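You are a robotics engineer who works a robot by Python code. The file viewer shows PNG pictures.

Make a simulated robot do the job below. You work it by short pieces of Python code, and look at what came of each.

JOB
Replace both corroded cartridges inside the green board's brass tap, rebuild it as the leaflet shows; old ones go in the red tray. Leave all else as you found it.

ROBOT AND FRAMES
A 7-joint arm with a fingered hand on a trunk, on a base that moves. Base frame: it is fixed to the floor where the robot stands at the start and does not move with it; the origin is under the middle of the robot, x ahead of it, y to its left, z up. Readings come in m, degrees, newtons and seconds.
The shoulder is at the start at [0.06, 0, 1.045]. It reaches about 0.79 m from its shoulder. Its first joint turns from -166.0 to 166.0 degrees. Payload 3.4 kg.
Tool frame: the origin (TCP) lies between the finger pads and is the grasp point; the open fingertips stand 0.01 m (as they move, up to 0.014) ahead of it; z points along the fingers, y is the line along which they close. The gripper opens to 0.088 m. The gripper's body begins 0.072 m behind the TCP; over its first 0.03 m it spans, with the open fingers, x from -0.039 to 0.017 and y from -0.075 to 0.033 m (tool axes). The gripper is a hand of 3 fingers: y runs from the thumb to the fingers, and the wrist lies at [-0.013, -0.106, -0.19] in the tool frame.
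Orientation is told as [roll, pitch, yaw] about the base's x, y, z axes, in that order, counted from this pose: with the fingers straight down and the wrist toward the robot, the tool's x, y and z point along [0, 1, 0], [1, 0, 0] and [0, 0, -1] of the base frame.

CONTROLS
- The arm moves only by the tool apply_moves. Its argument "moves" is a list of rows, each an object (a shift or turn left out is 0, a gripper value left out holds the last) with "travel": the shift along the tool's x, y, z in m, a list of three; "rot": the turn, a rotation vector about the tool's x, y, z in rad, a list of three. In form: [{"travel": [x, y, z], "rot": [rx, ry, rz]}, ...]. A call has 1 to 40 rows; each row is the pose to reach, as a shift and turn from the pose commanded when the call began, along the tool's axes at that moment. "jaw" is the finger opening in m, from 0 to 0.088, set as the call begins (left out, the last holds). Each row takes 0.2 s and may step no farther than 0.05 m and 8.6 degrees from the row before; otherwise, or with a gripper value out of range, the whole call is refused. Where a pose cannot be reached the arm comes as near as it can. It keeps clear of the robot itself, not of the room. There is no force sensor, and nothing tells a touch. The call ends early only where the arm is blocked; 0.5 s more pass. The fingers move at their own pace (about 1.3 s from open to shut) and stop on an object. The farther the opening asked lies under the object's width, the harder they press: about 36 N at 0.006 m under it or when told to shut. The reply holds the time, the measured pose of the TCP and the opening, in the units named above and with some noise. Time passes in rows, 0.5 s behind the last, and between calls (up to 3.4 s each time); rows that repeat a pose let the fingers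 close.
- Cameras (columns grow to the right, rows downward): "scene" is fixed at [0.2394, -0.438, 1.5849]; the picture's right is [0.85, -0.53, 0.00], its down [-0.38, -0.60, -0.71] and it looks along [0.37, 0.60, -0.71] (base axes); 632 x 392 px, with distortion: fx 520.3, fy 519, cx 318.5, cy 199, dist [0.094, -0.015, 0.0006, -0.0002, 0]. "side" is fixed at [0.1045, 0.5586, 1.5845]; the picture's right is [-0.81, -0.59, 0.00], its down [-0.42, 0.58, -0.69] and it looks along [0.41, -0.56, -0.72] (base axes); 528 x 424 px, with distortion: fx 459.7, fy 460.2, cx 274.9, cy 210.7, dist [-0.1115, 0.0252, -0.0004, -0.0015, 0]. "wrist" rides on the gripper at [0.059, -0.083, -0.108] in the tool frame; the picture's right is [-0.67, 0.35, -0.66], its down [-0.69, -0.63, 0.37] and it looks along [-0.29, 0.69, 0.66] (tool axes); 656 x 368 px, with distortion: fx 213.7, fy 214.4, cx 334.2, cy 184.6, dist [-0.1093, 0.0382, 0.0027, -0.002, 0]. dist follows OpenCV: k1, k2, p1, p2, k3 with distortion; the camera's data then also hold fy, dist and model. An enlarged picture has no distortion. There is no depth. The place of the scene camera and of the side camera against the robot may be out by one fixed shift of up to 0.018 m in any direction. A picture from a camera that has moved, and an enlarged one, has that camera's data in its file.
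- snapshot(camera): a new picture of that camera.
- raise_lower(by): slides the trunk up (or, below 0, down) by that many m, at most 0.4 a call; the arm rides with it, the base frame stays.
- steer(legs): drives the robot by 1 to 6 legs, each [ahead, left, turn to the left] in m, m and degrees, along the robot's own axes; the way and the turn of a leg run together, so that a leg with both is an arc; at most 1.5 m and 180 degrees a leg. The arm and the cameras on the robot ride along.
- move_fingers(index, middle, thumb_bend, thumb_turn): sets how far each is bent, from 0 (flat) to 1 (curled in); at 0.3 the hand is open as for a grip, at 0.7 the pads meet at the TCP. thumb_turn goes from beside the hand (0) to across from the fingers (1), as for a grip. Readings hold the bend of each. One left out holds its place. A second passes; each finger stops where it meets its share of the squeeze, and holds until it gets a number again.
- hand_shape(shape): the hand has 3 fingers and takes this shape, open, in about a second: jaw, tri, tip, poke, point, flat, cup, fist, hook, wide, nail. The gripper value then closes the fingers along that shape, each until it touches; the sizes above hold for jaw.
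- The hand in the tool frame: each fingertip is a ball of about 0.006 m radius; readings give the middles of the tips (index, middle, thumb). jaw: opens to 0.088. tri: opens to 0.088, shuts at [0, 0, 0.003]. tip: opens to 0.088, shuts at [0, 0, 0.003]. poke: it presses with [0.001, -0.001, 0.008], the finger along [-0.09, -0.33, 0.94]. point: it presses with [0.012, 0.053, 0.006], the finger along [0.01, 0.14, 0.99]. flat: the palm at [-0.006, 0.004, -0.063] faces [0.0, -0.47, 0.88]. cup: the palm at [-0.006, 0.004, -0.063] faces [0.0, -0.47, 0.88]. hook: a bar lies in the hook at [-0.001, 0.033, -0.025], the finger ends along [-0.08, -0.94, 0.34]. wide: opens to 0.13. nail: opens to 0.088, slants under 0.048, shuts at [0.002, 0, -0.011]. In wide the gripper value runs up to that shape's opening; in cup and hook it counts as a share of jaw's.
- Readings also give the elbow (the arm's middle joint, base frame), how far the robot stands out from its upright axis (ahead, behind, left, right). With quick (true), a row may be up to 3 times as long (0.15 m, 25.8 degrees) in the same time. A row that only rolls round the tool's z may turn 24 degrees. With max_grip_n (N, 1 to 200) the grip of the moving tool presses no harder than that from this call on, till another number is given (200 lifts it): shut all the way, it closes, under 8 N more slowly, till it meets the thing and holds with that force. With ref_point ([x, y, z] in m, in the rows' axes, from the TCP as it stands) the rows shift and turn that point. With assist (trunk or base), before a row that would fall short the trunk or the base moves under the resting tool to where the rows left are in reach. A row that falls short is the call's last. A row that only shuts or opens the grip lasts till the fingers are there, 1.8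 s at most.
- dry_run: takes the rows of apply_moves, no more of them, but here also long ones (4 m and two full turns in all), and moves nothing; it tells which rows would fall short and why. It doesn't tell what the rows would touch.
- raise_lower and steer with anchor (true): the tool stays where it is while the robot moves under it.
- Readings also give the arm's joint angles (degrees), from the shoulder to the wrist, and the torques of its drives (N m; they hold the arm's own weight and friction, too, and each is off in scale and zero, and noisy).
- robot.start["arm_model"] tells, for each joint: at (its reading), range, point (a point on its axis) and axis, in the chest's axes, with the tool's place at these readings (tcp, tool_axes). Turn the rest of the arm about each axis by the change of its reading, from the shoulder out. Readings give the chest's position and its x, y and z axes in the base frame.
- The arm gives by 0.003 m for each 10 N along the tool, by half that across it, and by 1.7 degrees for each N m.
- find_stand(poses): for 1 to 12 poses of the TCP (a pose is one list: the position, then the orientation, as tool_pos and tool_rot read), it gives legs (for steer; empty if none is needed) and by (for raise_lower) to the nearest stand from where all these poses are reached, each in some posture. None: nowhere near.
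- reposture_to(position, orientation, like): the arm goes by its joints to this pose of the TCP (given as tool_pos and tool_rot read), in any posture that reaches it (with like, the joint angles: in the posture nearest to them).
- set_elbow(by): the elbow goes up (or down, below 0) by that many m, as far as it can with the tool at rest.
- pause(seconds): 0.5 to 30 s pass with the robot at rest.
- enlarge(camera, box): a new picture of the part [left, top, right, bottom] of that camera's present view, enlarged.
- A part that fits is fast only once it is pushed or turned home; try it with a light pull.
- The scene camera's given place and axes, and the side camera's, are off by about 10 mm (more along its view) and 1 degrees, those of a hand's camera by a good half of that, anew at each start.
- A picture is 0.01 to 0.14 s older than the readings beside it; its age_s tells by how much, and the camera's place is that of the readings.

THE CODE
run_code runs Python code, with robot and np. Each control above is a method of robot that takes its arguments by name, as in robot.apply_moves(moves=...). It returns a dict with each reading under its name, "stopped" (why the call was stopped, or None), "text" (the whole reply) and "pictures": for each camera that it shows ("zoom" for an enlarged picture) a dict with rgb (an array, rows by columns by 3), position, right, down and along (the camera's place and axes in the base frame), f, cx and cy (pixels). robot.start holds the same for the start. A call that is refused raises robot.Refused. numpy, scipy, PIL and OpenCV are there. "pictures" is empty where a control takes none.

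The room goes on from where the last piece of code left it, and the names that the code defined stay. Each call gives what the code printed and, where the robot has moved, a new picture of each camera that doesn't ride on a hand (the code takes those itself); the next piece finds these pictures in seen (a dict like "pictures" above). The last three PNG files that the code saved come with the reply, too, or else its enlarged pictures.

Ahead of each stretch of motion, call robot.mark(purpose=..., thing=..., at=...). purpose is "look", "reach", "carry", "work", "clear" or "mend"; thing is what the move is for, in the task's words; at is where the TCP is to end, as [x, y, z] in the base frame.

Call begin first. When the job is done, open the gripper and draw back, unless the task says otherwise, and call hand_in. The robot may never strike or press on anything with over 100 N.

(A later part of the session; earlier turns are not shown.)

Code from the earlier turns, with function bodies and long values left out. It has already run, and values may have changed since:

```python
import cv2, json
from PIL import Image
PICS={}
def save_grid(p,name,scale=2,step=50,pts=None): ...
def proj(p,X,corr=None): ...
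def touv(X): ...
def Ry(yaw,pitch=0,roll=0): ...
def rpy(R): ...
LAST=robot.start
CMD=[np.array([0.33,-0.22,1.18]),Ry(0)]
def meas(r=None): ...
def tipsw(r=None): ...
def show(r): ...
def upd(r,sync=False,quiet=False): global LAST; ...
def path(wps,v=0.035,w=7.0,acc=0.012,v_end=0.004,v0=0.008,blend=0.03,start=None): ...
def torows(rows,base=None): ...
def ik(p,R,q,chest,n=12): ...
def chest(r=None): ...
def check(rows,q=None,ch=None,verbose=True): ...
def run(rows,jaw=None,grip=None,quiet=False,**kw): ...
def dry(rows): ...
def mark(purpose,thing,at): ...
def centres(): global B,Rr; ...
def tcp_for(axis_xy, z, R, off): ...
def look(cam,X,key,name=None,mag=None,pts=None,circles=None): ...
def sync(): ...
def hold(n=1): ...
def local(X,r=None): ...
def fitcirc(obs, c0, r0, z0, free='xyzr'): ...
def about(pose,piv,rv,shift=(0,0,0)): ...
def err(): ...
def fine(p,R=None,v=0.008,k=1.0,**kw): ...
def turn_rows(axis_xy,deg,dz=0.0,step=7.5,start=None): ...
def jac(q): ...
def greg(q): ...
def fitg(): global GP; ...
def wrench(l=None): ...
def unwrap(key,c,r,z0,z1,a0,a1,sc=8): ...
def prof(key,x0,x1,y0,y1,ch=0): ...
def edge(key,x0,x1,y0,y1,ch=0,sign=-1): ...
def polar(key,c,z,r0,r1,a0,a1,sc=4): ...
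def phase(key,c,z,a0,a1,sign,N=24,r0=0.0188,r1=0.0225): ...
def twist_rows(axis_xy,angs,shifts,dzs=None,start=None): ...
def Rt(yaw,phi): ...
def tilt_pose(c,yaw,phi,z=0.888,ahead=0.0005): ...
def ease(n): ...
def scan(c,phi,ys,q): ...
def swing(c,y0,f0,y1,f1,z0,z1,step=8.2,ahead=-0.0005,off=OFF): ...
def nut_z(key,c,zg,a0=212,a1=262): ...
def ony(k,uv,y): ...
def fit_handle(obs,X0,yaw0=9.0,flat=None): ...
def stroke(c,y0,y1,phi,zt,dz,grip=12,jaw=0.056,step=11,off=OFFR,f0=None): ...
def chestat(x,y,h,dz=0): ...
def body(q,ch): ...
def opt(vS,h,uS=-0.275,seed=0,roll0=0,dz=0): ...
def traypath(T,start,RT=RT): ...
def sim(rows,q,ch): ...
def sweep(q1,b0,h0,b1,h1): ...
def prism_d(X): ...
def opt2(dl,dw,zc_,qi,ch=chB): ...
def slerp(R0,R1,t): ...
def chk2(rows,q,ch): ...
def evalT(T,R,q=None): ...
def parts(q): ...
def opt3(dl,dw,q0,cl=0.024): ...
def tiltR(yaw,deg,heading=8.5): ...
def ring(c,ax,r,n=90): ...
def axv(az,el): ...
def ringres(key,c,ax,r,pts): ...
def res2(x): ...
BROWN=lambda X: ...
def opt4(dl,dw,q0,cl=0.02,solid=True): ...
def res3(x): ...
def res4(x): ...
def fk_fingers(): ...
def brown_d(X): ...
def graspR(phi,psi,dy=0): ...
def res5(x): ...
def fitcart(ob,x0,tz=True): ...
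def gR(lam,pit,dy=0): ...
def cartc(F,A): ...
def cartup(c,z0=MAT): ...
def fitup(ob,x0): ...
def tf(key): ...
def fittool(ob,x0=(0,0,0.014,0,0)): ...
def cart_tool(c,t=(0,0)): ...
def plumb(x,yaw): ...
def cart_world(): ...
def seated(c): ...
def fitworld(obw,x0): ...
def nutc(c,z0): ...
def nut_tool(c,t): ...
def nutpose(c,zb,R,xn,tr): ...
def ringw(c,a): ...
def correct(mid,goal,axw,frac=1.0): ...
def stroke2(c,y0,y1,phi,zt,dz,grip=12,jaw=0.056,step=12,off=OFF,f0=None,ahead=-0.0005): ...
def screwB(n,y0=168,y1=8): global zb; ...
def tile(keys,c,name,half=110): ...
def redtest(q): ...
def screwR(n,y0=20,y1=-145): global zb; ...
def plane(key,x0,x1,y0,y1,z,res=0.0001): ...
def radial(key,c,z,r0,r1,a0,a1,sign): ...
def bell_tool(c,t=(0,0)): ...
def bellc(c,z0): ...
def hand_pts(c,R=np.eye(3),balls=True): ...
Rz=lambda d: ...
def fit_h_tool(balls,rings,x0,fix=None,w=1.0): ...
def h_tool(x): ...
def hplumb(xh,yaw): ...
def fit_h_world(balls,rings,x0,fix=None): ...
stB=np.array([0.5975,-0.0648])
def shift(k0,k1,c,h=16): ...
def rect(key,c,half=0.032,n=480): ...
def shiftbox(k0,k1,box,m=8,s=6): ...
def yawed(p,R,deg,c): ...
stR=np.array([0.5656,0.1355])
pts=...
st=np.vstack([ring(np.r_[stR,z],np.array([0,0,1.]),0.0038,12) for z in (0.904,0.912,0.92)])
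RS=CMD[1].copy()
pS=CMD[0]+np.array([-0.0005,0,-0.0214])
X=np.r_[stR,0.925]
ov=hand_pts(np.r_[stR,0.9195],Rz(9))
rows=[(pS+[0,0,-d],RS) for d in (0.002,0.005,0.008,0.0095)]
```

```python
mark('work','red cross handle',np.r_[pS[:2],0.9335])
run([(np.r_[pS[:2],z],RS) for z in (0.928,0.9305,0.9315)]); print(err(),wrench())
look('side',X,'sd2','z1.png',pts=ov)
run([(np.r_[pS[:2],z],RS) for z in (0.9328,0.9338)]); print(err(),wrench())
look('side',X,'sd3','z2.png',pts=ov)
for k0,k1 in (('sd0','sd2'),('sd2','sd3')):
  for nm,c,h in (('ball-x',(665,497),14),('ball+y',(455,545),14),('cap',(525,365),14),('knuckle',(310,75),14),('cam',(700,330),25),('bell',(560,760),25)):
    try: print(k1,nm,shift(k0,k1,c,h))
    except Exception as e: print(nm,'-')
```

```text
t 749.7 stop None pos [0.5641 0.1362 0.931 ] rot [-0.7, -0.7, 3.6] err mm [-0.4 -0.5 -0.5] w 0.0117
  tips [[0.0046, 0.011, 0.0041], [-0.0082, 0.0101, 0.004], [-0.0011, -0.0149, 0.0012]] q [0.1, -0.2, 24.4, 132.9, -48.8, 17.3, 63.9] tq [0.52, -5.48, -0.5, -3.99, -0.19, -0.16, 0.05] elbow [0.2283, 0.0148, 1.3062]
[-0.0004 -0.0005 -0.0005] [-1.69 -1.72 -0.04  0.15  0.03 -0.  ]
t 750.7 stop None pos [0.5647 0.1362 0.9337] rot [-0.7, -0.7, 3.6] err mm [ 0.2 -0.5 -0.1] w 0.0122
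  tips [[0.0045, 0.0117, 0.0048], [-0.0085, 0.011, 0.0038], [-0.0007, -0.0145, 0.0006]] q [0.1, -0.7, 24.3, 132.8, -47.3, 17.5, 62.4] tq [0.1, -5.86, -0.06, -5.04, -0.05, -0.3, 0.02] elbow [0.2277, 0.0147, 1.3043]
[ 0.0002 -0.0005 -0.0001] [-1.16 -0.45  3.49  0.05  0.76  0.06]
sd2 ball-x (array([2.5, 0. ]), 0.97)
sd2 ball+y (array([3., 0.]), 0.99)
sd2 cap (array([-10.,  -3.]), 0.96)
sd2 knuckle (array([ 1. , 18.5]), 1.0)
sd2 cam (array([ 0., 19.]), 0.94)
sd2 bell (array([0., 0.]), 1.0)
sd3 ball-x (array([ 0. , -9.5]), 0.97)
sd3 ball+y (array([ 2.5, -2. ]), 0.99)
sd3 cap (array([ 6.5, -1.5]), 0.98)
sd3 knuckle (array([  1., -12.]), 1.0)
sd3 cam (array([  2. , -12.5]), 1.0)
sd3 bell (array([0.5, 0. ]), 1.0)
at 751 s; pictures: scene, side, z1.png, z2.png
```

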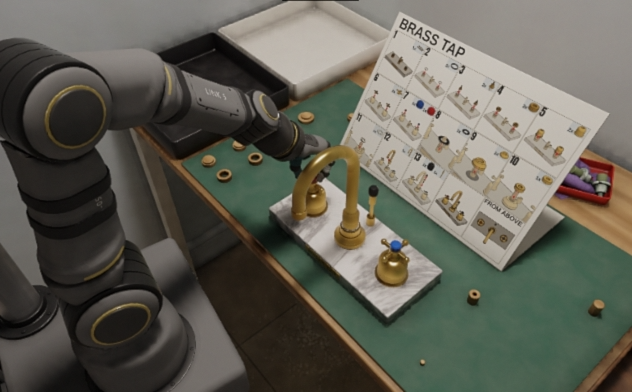

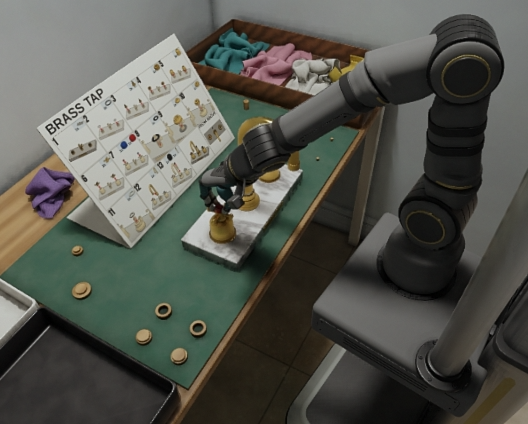

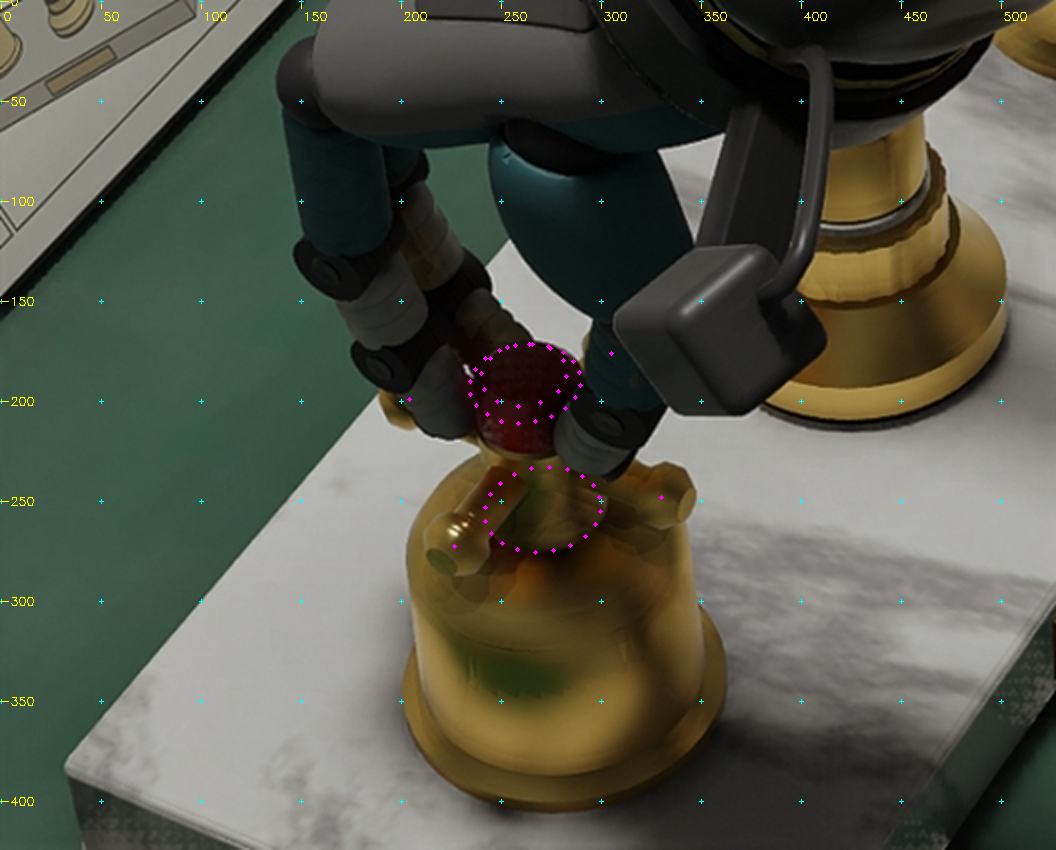

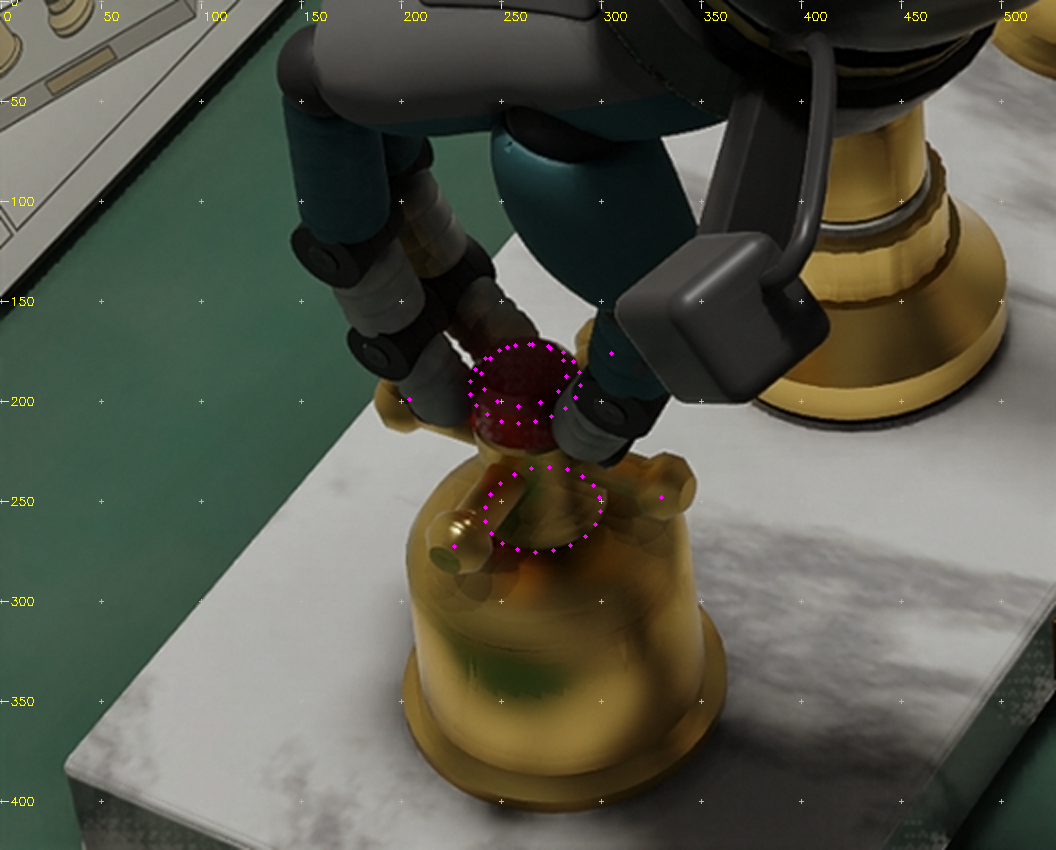

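```python
run([(np.r_[pS[:2],z],RS) for z in (0.932,0.9295,0.928,0.9305,0.9318)]); print(err(),wrench())
look('side',X,'sd2','z1.png',pts=ov)
pU=np.r_[pS[:2],0.965]
mark('clear','red cross handle',pU)
rows=[(np.r_[pS[:2],z],RS) for z in (0.9322,0.934,0.941,0.953,0.965)]
run(rows,jaw=0.023); print(wrench())
look('side',X,'sd','z2.png',pts=ov); look('scene',X,'sc','z3.png',pts=ov);
```

```text
t 752.3 stop None pos [0.5649 0.1364 0.9317] rot [-0.7, -0.7, 3.6] err mm [ 0.4 -0.3 -0.1] w 0.0126
  tips [[0.0035, 0.0133, 0.0028], [-0.0092, 0.0114, 0.0034], [-0.0007, -0.0145, 0.0006]] q [0.0, -0.3, 24.4, 132.8, -48.8, 17.4, 63.9] tq [0.13, -5.54, -0.14, -4.81, -0.08, -0.29, 0.03] elbow [0.2285, 0.0132, 1.3057]
[ 0.0004 -0.0003 -0.0001] [-0.42 -0.27  1.89  0.01  0.65  0.01]
t 754.3 stop None pos [0.5639 0.1371 0.9655] rot [-0.7, -0.7, 3.6] err mm [-0.6  0.4  0.5] w 0.0225
  tips [[0.004, 0.0173, 0.0031], [-0.0096, 0.018, 0.003], [-0.0008, -0.0176, 0.003]] q [-1.4, -5.3, 22.3, 130.5, -31.2, 21.6, 46.4] tq [-0.04, -4.55, -0.47, -5.24, -0.08, -0.29, 0.01] elbow [0.2041, 0.0145, 1.3089]
[1.13 0.02 1.51 0.05 0.95 0.11]
at 754 s; pictures: scene, side, z1.png, z2.png, z3.png
```

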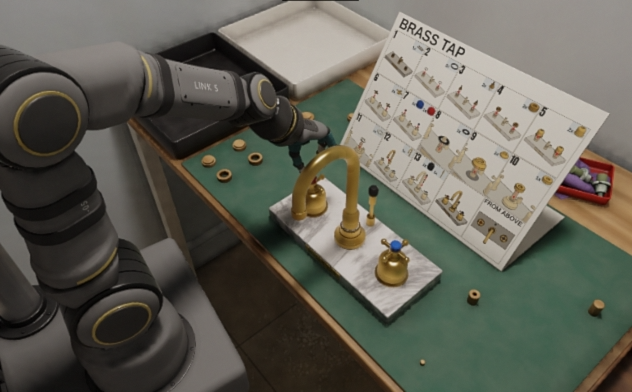

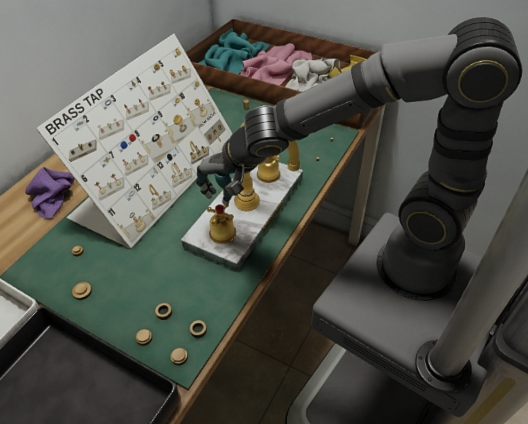

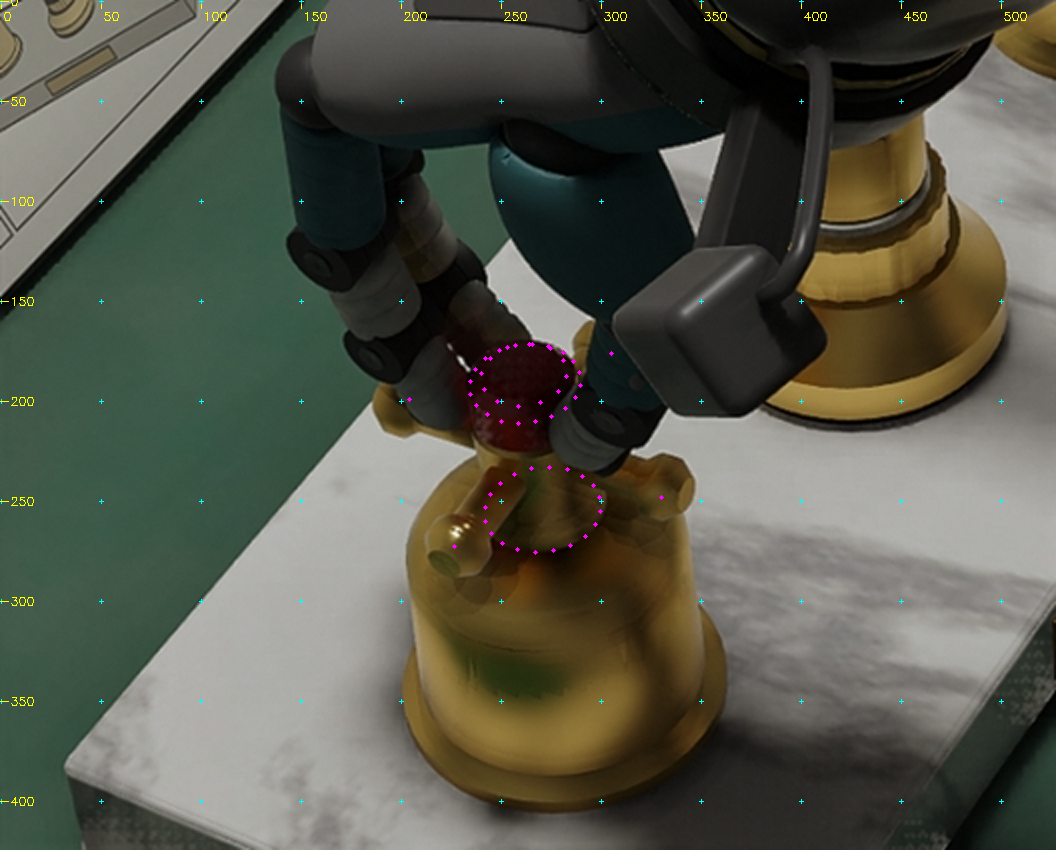

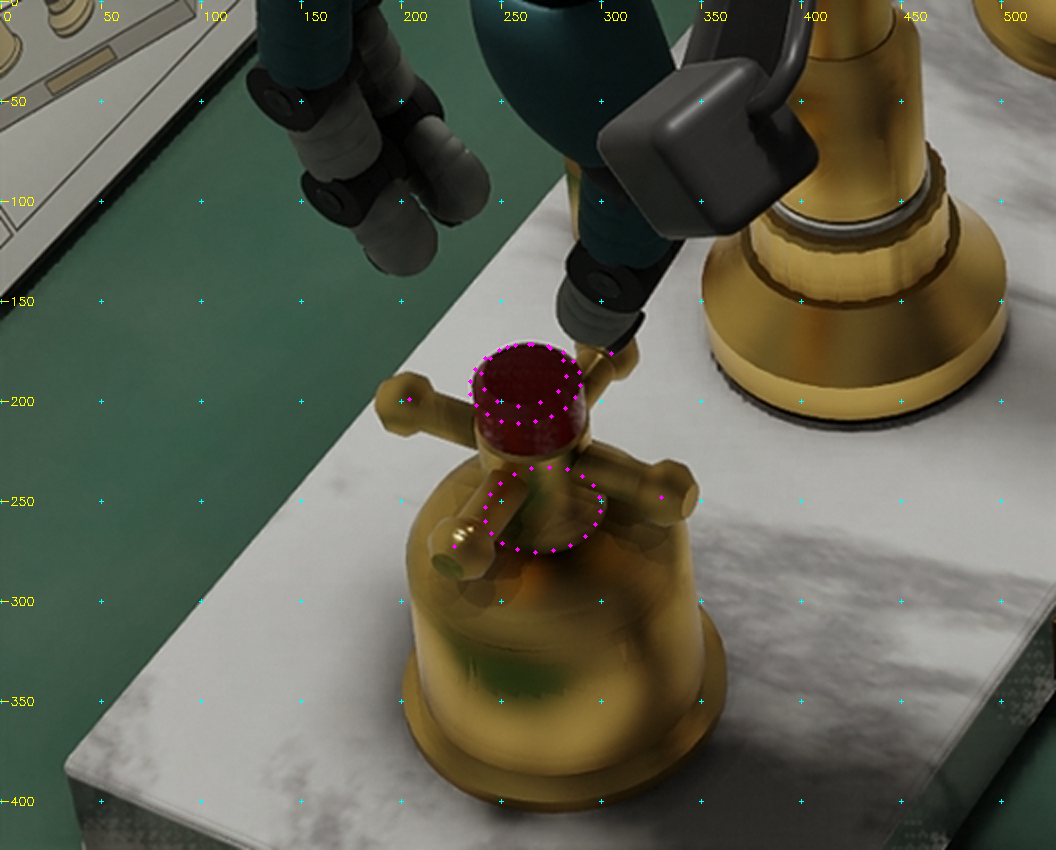

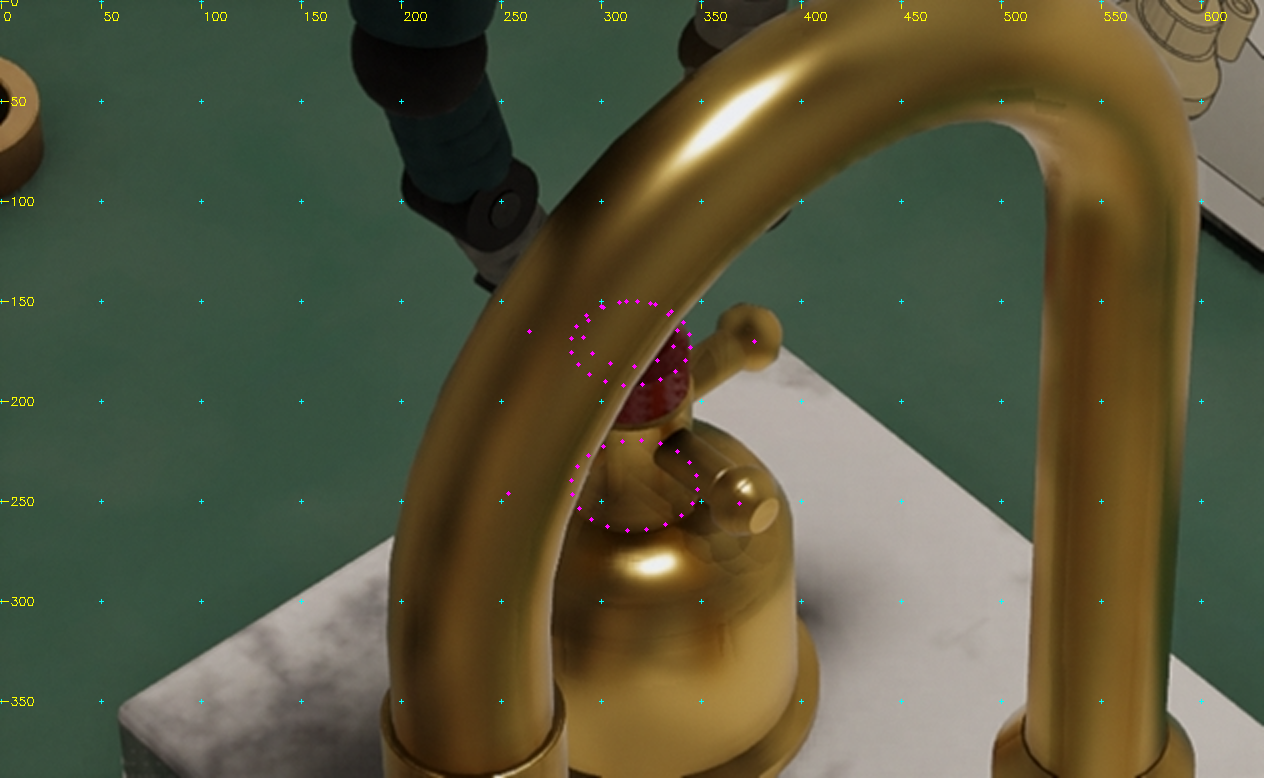

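```python
def gam(i): return np.clip(255*(i/255.)**0.75,0,255).astype(np.uint8)
look('side',np.r_[stR,0.895],'fr_sd'); look('scene',np.r_[stR,0.895],'fr_sc'); look('scene',np.r_[stB,0.895],'fb_sc'); look('side',np.r_[stB,0.895],'fb_sd')
def pair(k0,c0,k1,c1):
    out=[]
    for k,c in ((k0,c0),(k1,c1)):
        im=gam(rect(k,np.r_[c,0.892],0.05,640))
        for y in range(0,640,40): cv2.line(im,(0,y),(640,y),(0,255,255),1) if False else cv2.line(im,(0,y),(14,y),(255,255,0),1); cv2.putText(im,str(y),(16,y+4),0,0.35,(255,255,0),1)
        out.append(im)
    return np.hstack(out)
Image.fromarray(pair('si_red0',stR,'fr_sd',stR)).save('z1.png')
Image.fromarray(pair('sc_blue0',[0.5938,-0.0648],'fb_sc',stB)).save('z2.png')
Image.fromarray(pair('sc_red0',stR,'fr_sc',stR)).save('z3.png')
```

```text
at 754 s; pictures: z1.png, z2.png, z3.png
```

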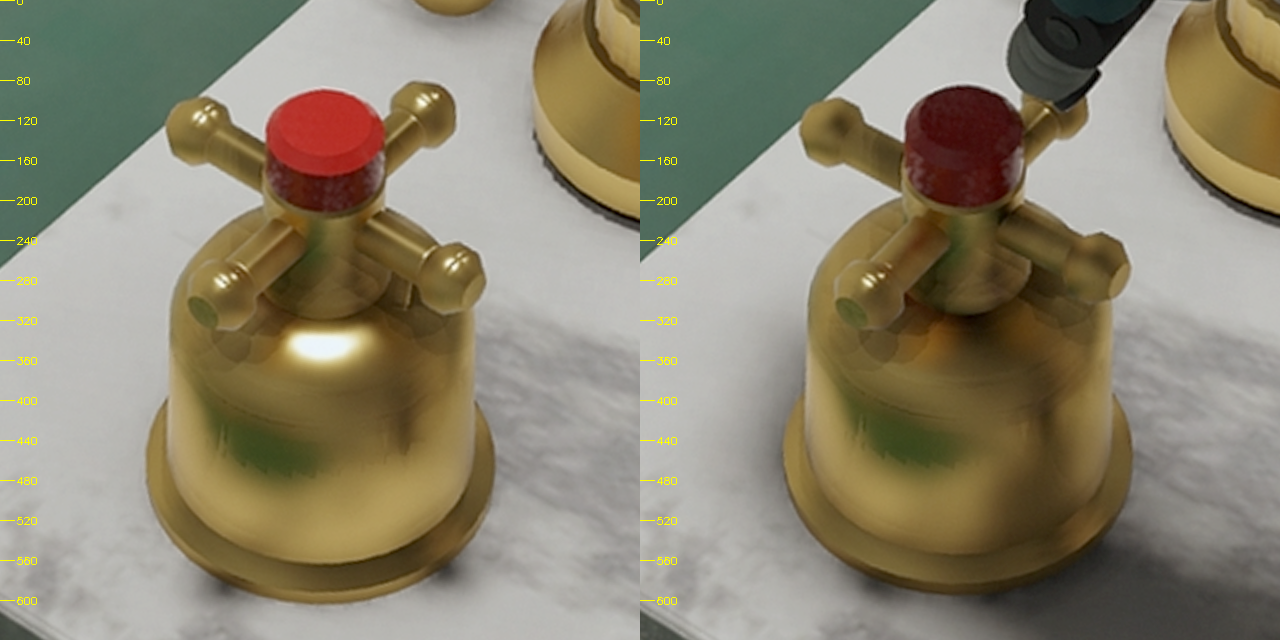

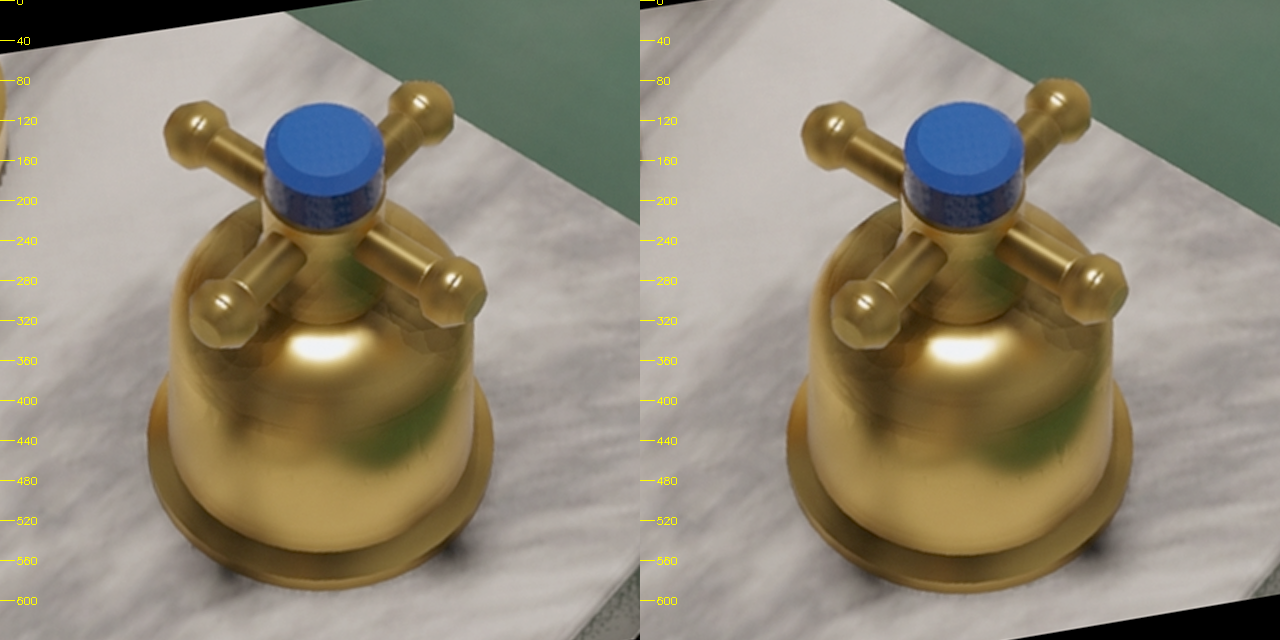

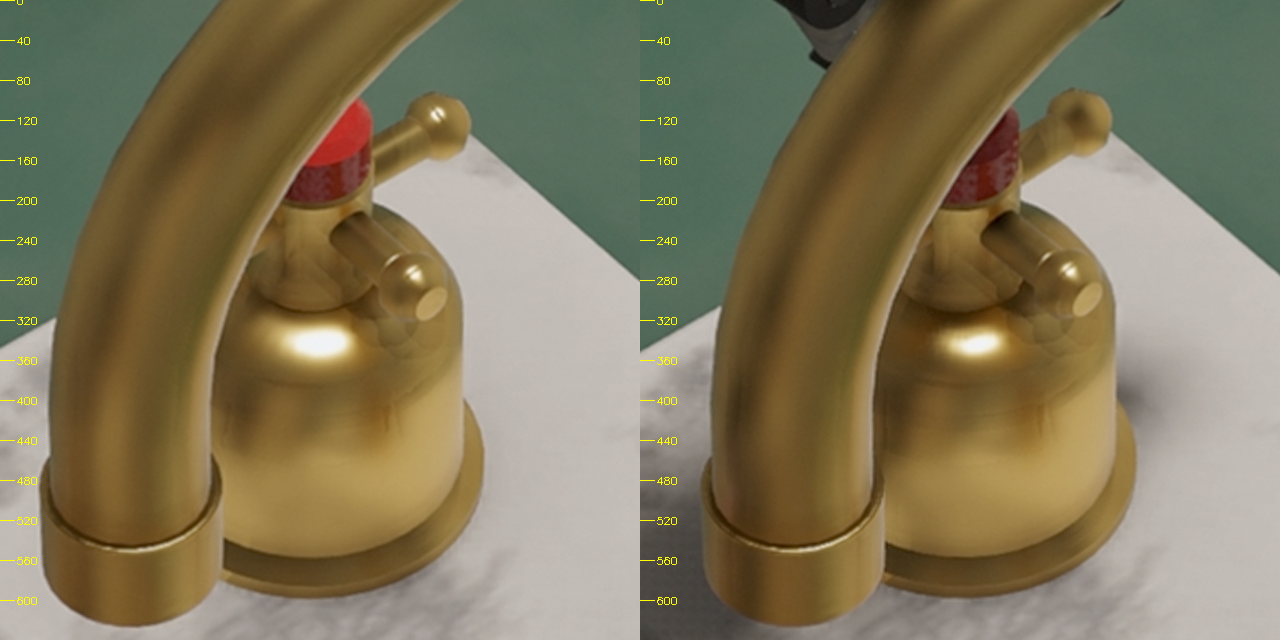

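```python
print(LAST['time_s'],meas())
def mshift(A,B,box,m=24):
    l,t,r,b=box
    def e(im):
        g=cv2.cvtColor(im,cv2.COLOR_RGB2LAB).astype(np.float32); g=cv2.GaussianBlur(g,(0,0),1.2)
        return g
    a=e(A)[t:b,l:r]; bb=e(B)[max(t-m,0):b+m,max(l-m,0):r+m]
    mm=cv2.matchTemplate(bb,a,cv2.TM_CCOEFF_NORMED); j=np.unravel_index(mm.argmax(),mm.shape)
    return np.array([j[1]-(l-max(l-m,0)),j[0]-(t-max(t-m,0))]),round(float(mm.max()),2)
c=np.r_[stR,0.872]
A=gam(rect('si_red0',c,0.04,640)); B=gam(rect('fr_sd',c,0.04,640))
C=gam(rect('sc_red0',c,0.04,640)); D=gam(rect('fr_sc',c,0.04,640))
def yellow(im):
    g=cv2.cvtColor(im,cv2.COLOR_RGB2LAB).astype(np.float32); return cv2.GaussianBlur(g[...,2]-128,(0,0),1.0)
def both(A,B):
    out=B.copy()
    for im,col in ((A,(255,0,255)),(B,(0,255,255))):
        cs,_=cv2.findContours((yellow(im)>12).astype(np.uint8),cv2.RETR_LIST,cv2.CHAIN_APPROX_NONE); cv2.drawContours(out,[c_ for c_ in cs if len(c_)>150],-1,col,1)
    return out
Image.fromarray(np.hstack([both(A,B),both(C,D)])).save('z1.png')
Image.fromarray(np.hstack([A,B])).save('z2.png')
look('wrist',np.r_[stR,0.885],'w','z3.png',mag=4);
```

```text
754.3 (array([0.5639, 0.1371, 0.9655]), array([[-0.0626,  0.998 ,  0.013 ],
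       [ 0.998 ,  0.0628, -0.0114],
       [-0.0122,  0.0122, -0.9999]]))
at 754 s; pictures: z1.png, z2.png, z3.png
```

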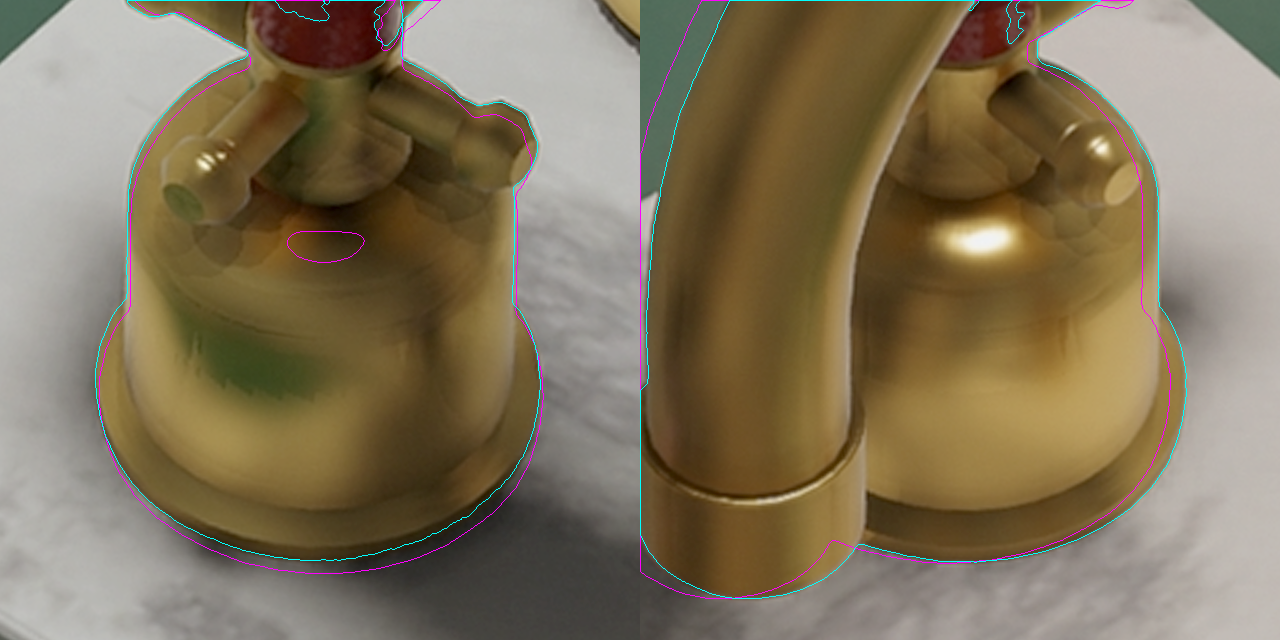

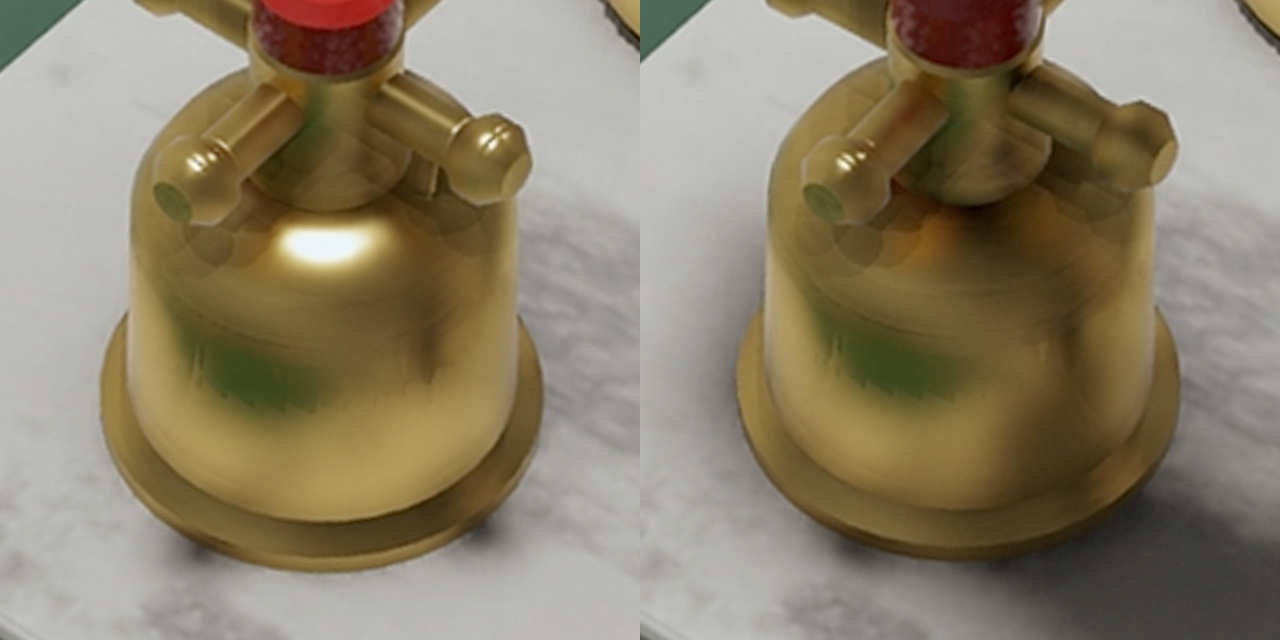

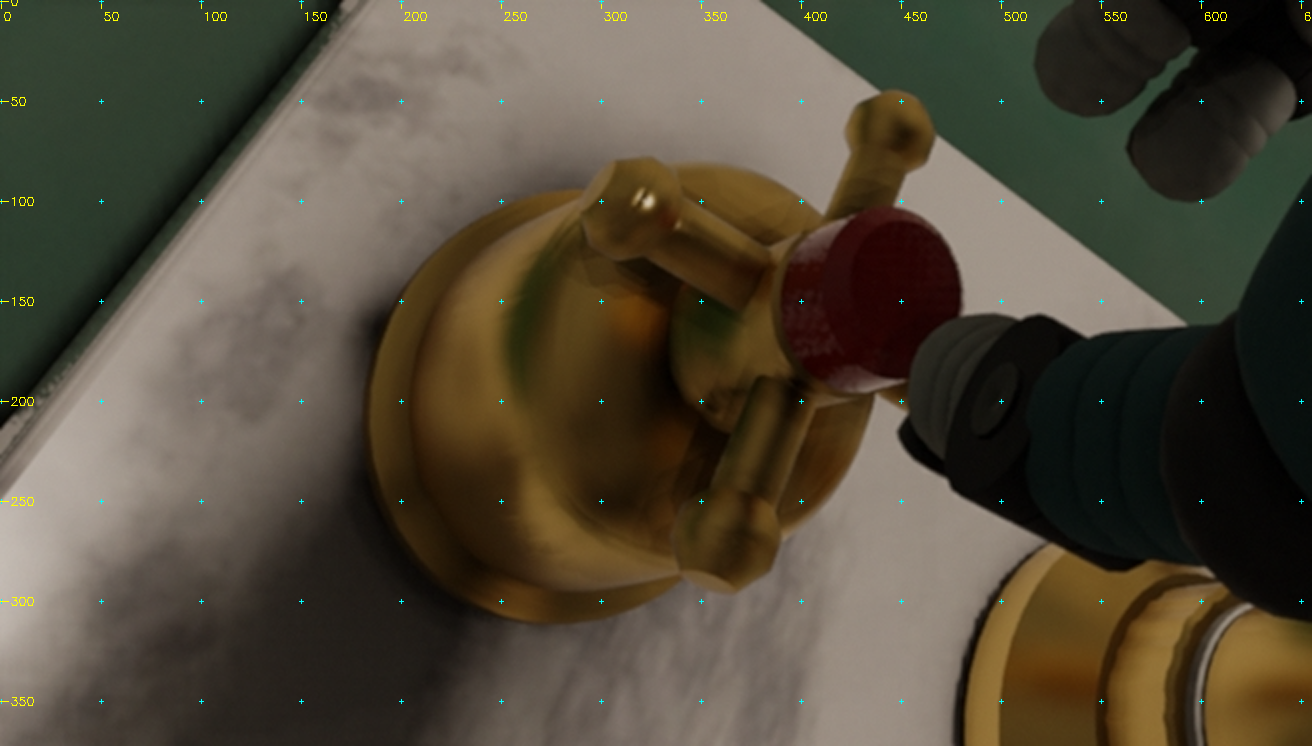

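```python
pE=np.array([0.535,0.275,1.09]); RE=Ry(5,6)
wps=[(CMD[0]+[0,0.012,0.035],CMD[1]),(pE,RE)]
rows=path(wps,v=0.035,w=6,acc=0.012)
q,best,e=check(rows); print(sim(rows,np.array(LAST['joint angles']),chest()))
d=dry(rows)
if min(v[0] for v in best.values())>0.025 and e<0.002:
    mark('clear','brass tap',pE)
    run(rows,jaw=0.07); print(wrench())
```

```text
rows 9 clear {'spout': (0.043, 0, 7), 'leaf': (0.17, 0, 1), 'knob': (0.085, 0, 1)} ikerr 0.0001 q [-13.   3.  33.  97. -25.  59.  50.] elbow [0.2351 0.0294 1.305 ]
[[ -2.  -6.  22. 130. -29.  23.  44.   0.]
 [ -4.  -8.  22. 127. -25.  28.  41.   0.]
 [ -6.  -8.  24. 122. -23.  34.  42.   0.]
 [ -7.  -6.  26. 117. -22.  40.  43.   0.]
 [ -9.  -4.  28. 111. -23.  46.  45.   0.]
 [-10.  -2.  30. 106. -23.  51.  47.   0.]
 [-11.   0.  32. 101. -24.  55.  48.   0.]
 [-12.   2.  33.  98. -25.  58.  49.   0.]
 [-13.   3.  33.  97. -25.  59.  50.   0.]]
dry: every row is in reach
fingertips at the last pose, as now bent (base frame): [[0.551, 0.28, 1.085], [0.553, 0.268, 1.085], [0.517, 0.273, 1.089]]
t 756.6 stop None pos [0.5353 0.2757 1.0913] rot [-0.1, 6.0, 4.8] err mm [0.3 0.7 1.3] w 0.072
  tips [[0.005, 0.041, 0.0042], [-0.0095, 0.0412, 0.0032], [-0.001, -0.0424, 0.0035]] q [-13.2, 3.2, 32.9, 95.9, -25.2, 59.5, 49.8] tq [0.22, -5.82, 0.25, -5.69, -0.16, -0.26, 0.0] elbow [0.2378, 0.028, 1.3039]
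[ 0.79  0.81  1.16 -0.18  0.82 -0.02]
at 757 s; pictures: scene, side
```

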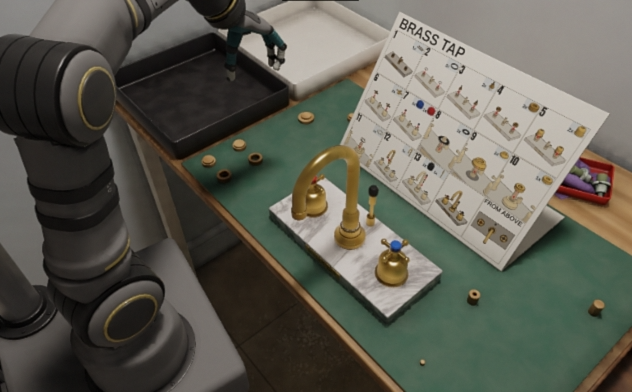

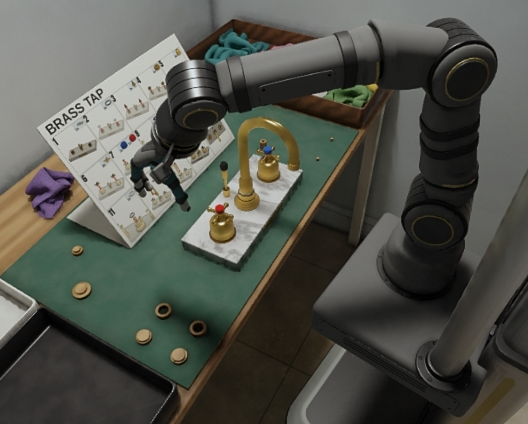

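```python
s1=robot.snapshot(camera='scene')['pictures']['scene']; s2=robot.snapshot(camera='side')['pictures']['side']
a=np.hstack([PICS['scene0']['rgb'],s1['rgb']]); b=np.hstack([PICS['side0']['rgb'],s2['rgb']])
W=max(a.shape[1],b.shape[1]); pad=lambda x:np.pad(x,((0,0),(0,W-x.shape[1]),(0,0)))
Image.fromarray(np.vstack([pad(a),pad(b)])).save('z1.png')
t=robot.enlarge(camera='scene',box=[525,140,631,206])['pictures']['zoom']['rgb']
t0=cv2.resize(PICS['sc_tray0']['rgb'],(t.shape[1],t.shape[0]))
Image.fromarray(np.hstack([t0,t])).save('z2.png')
u=robot.enlarge(camera='side',box=[160,110,335,250])['pictures']['zoom']['rgb']
Image.fromarray(cv2.resize(u,None,fx=2,fy=2,interpolation=cv2.INTER_CUBIC)).save('z3.png')
```

```text
at 757 s; pictures: z1.png, z2.png, z3.png
```

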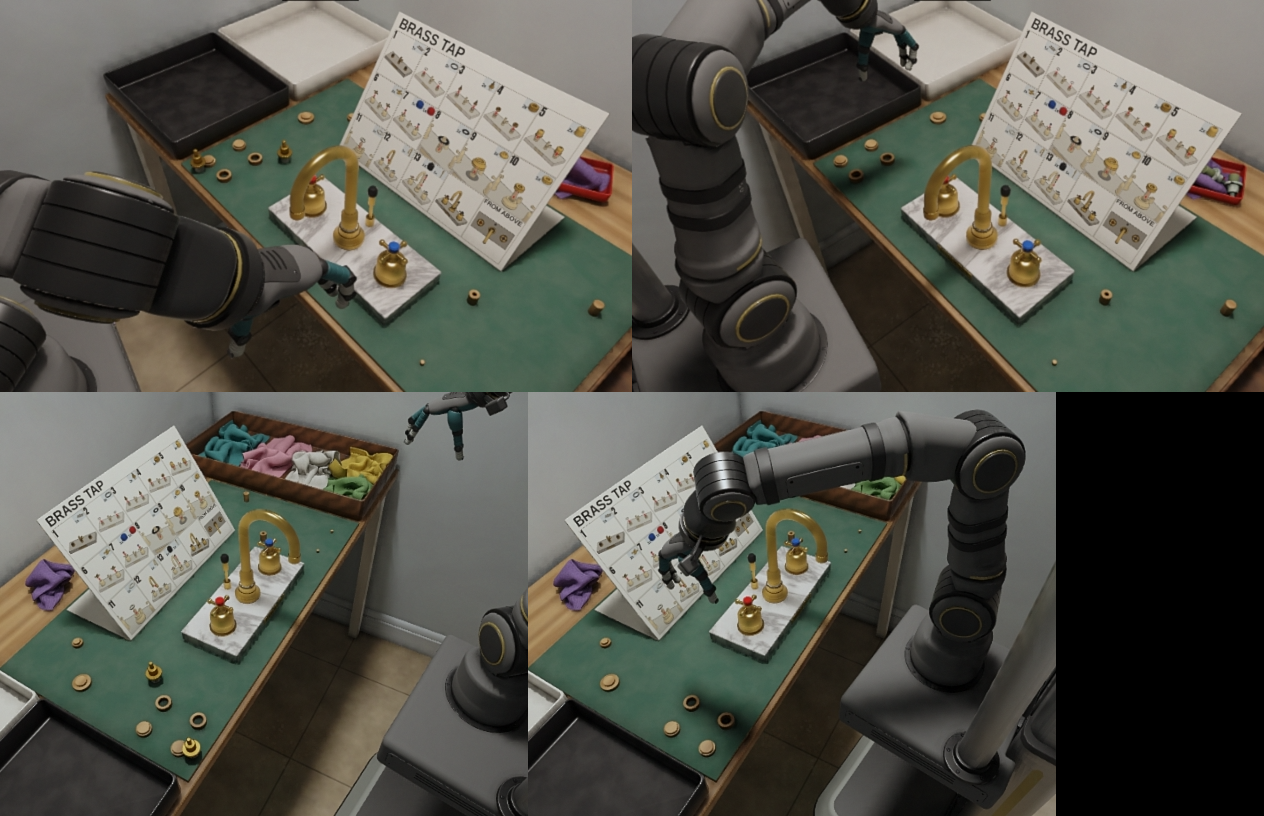

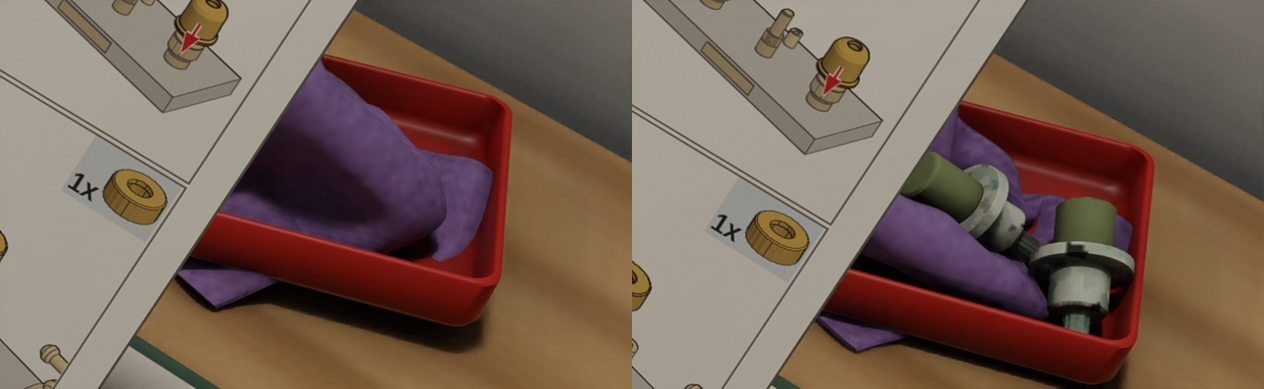

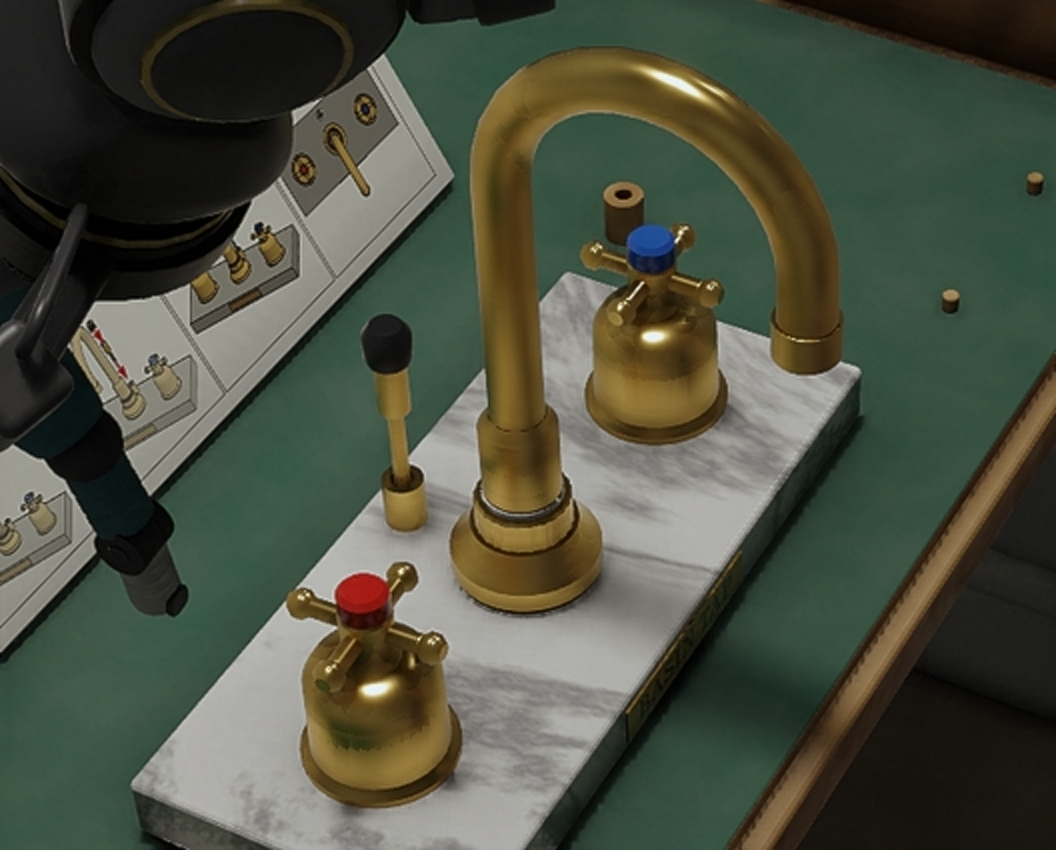

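Request:
hand_in()

```text
Handed in.
```

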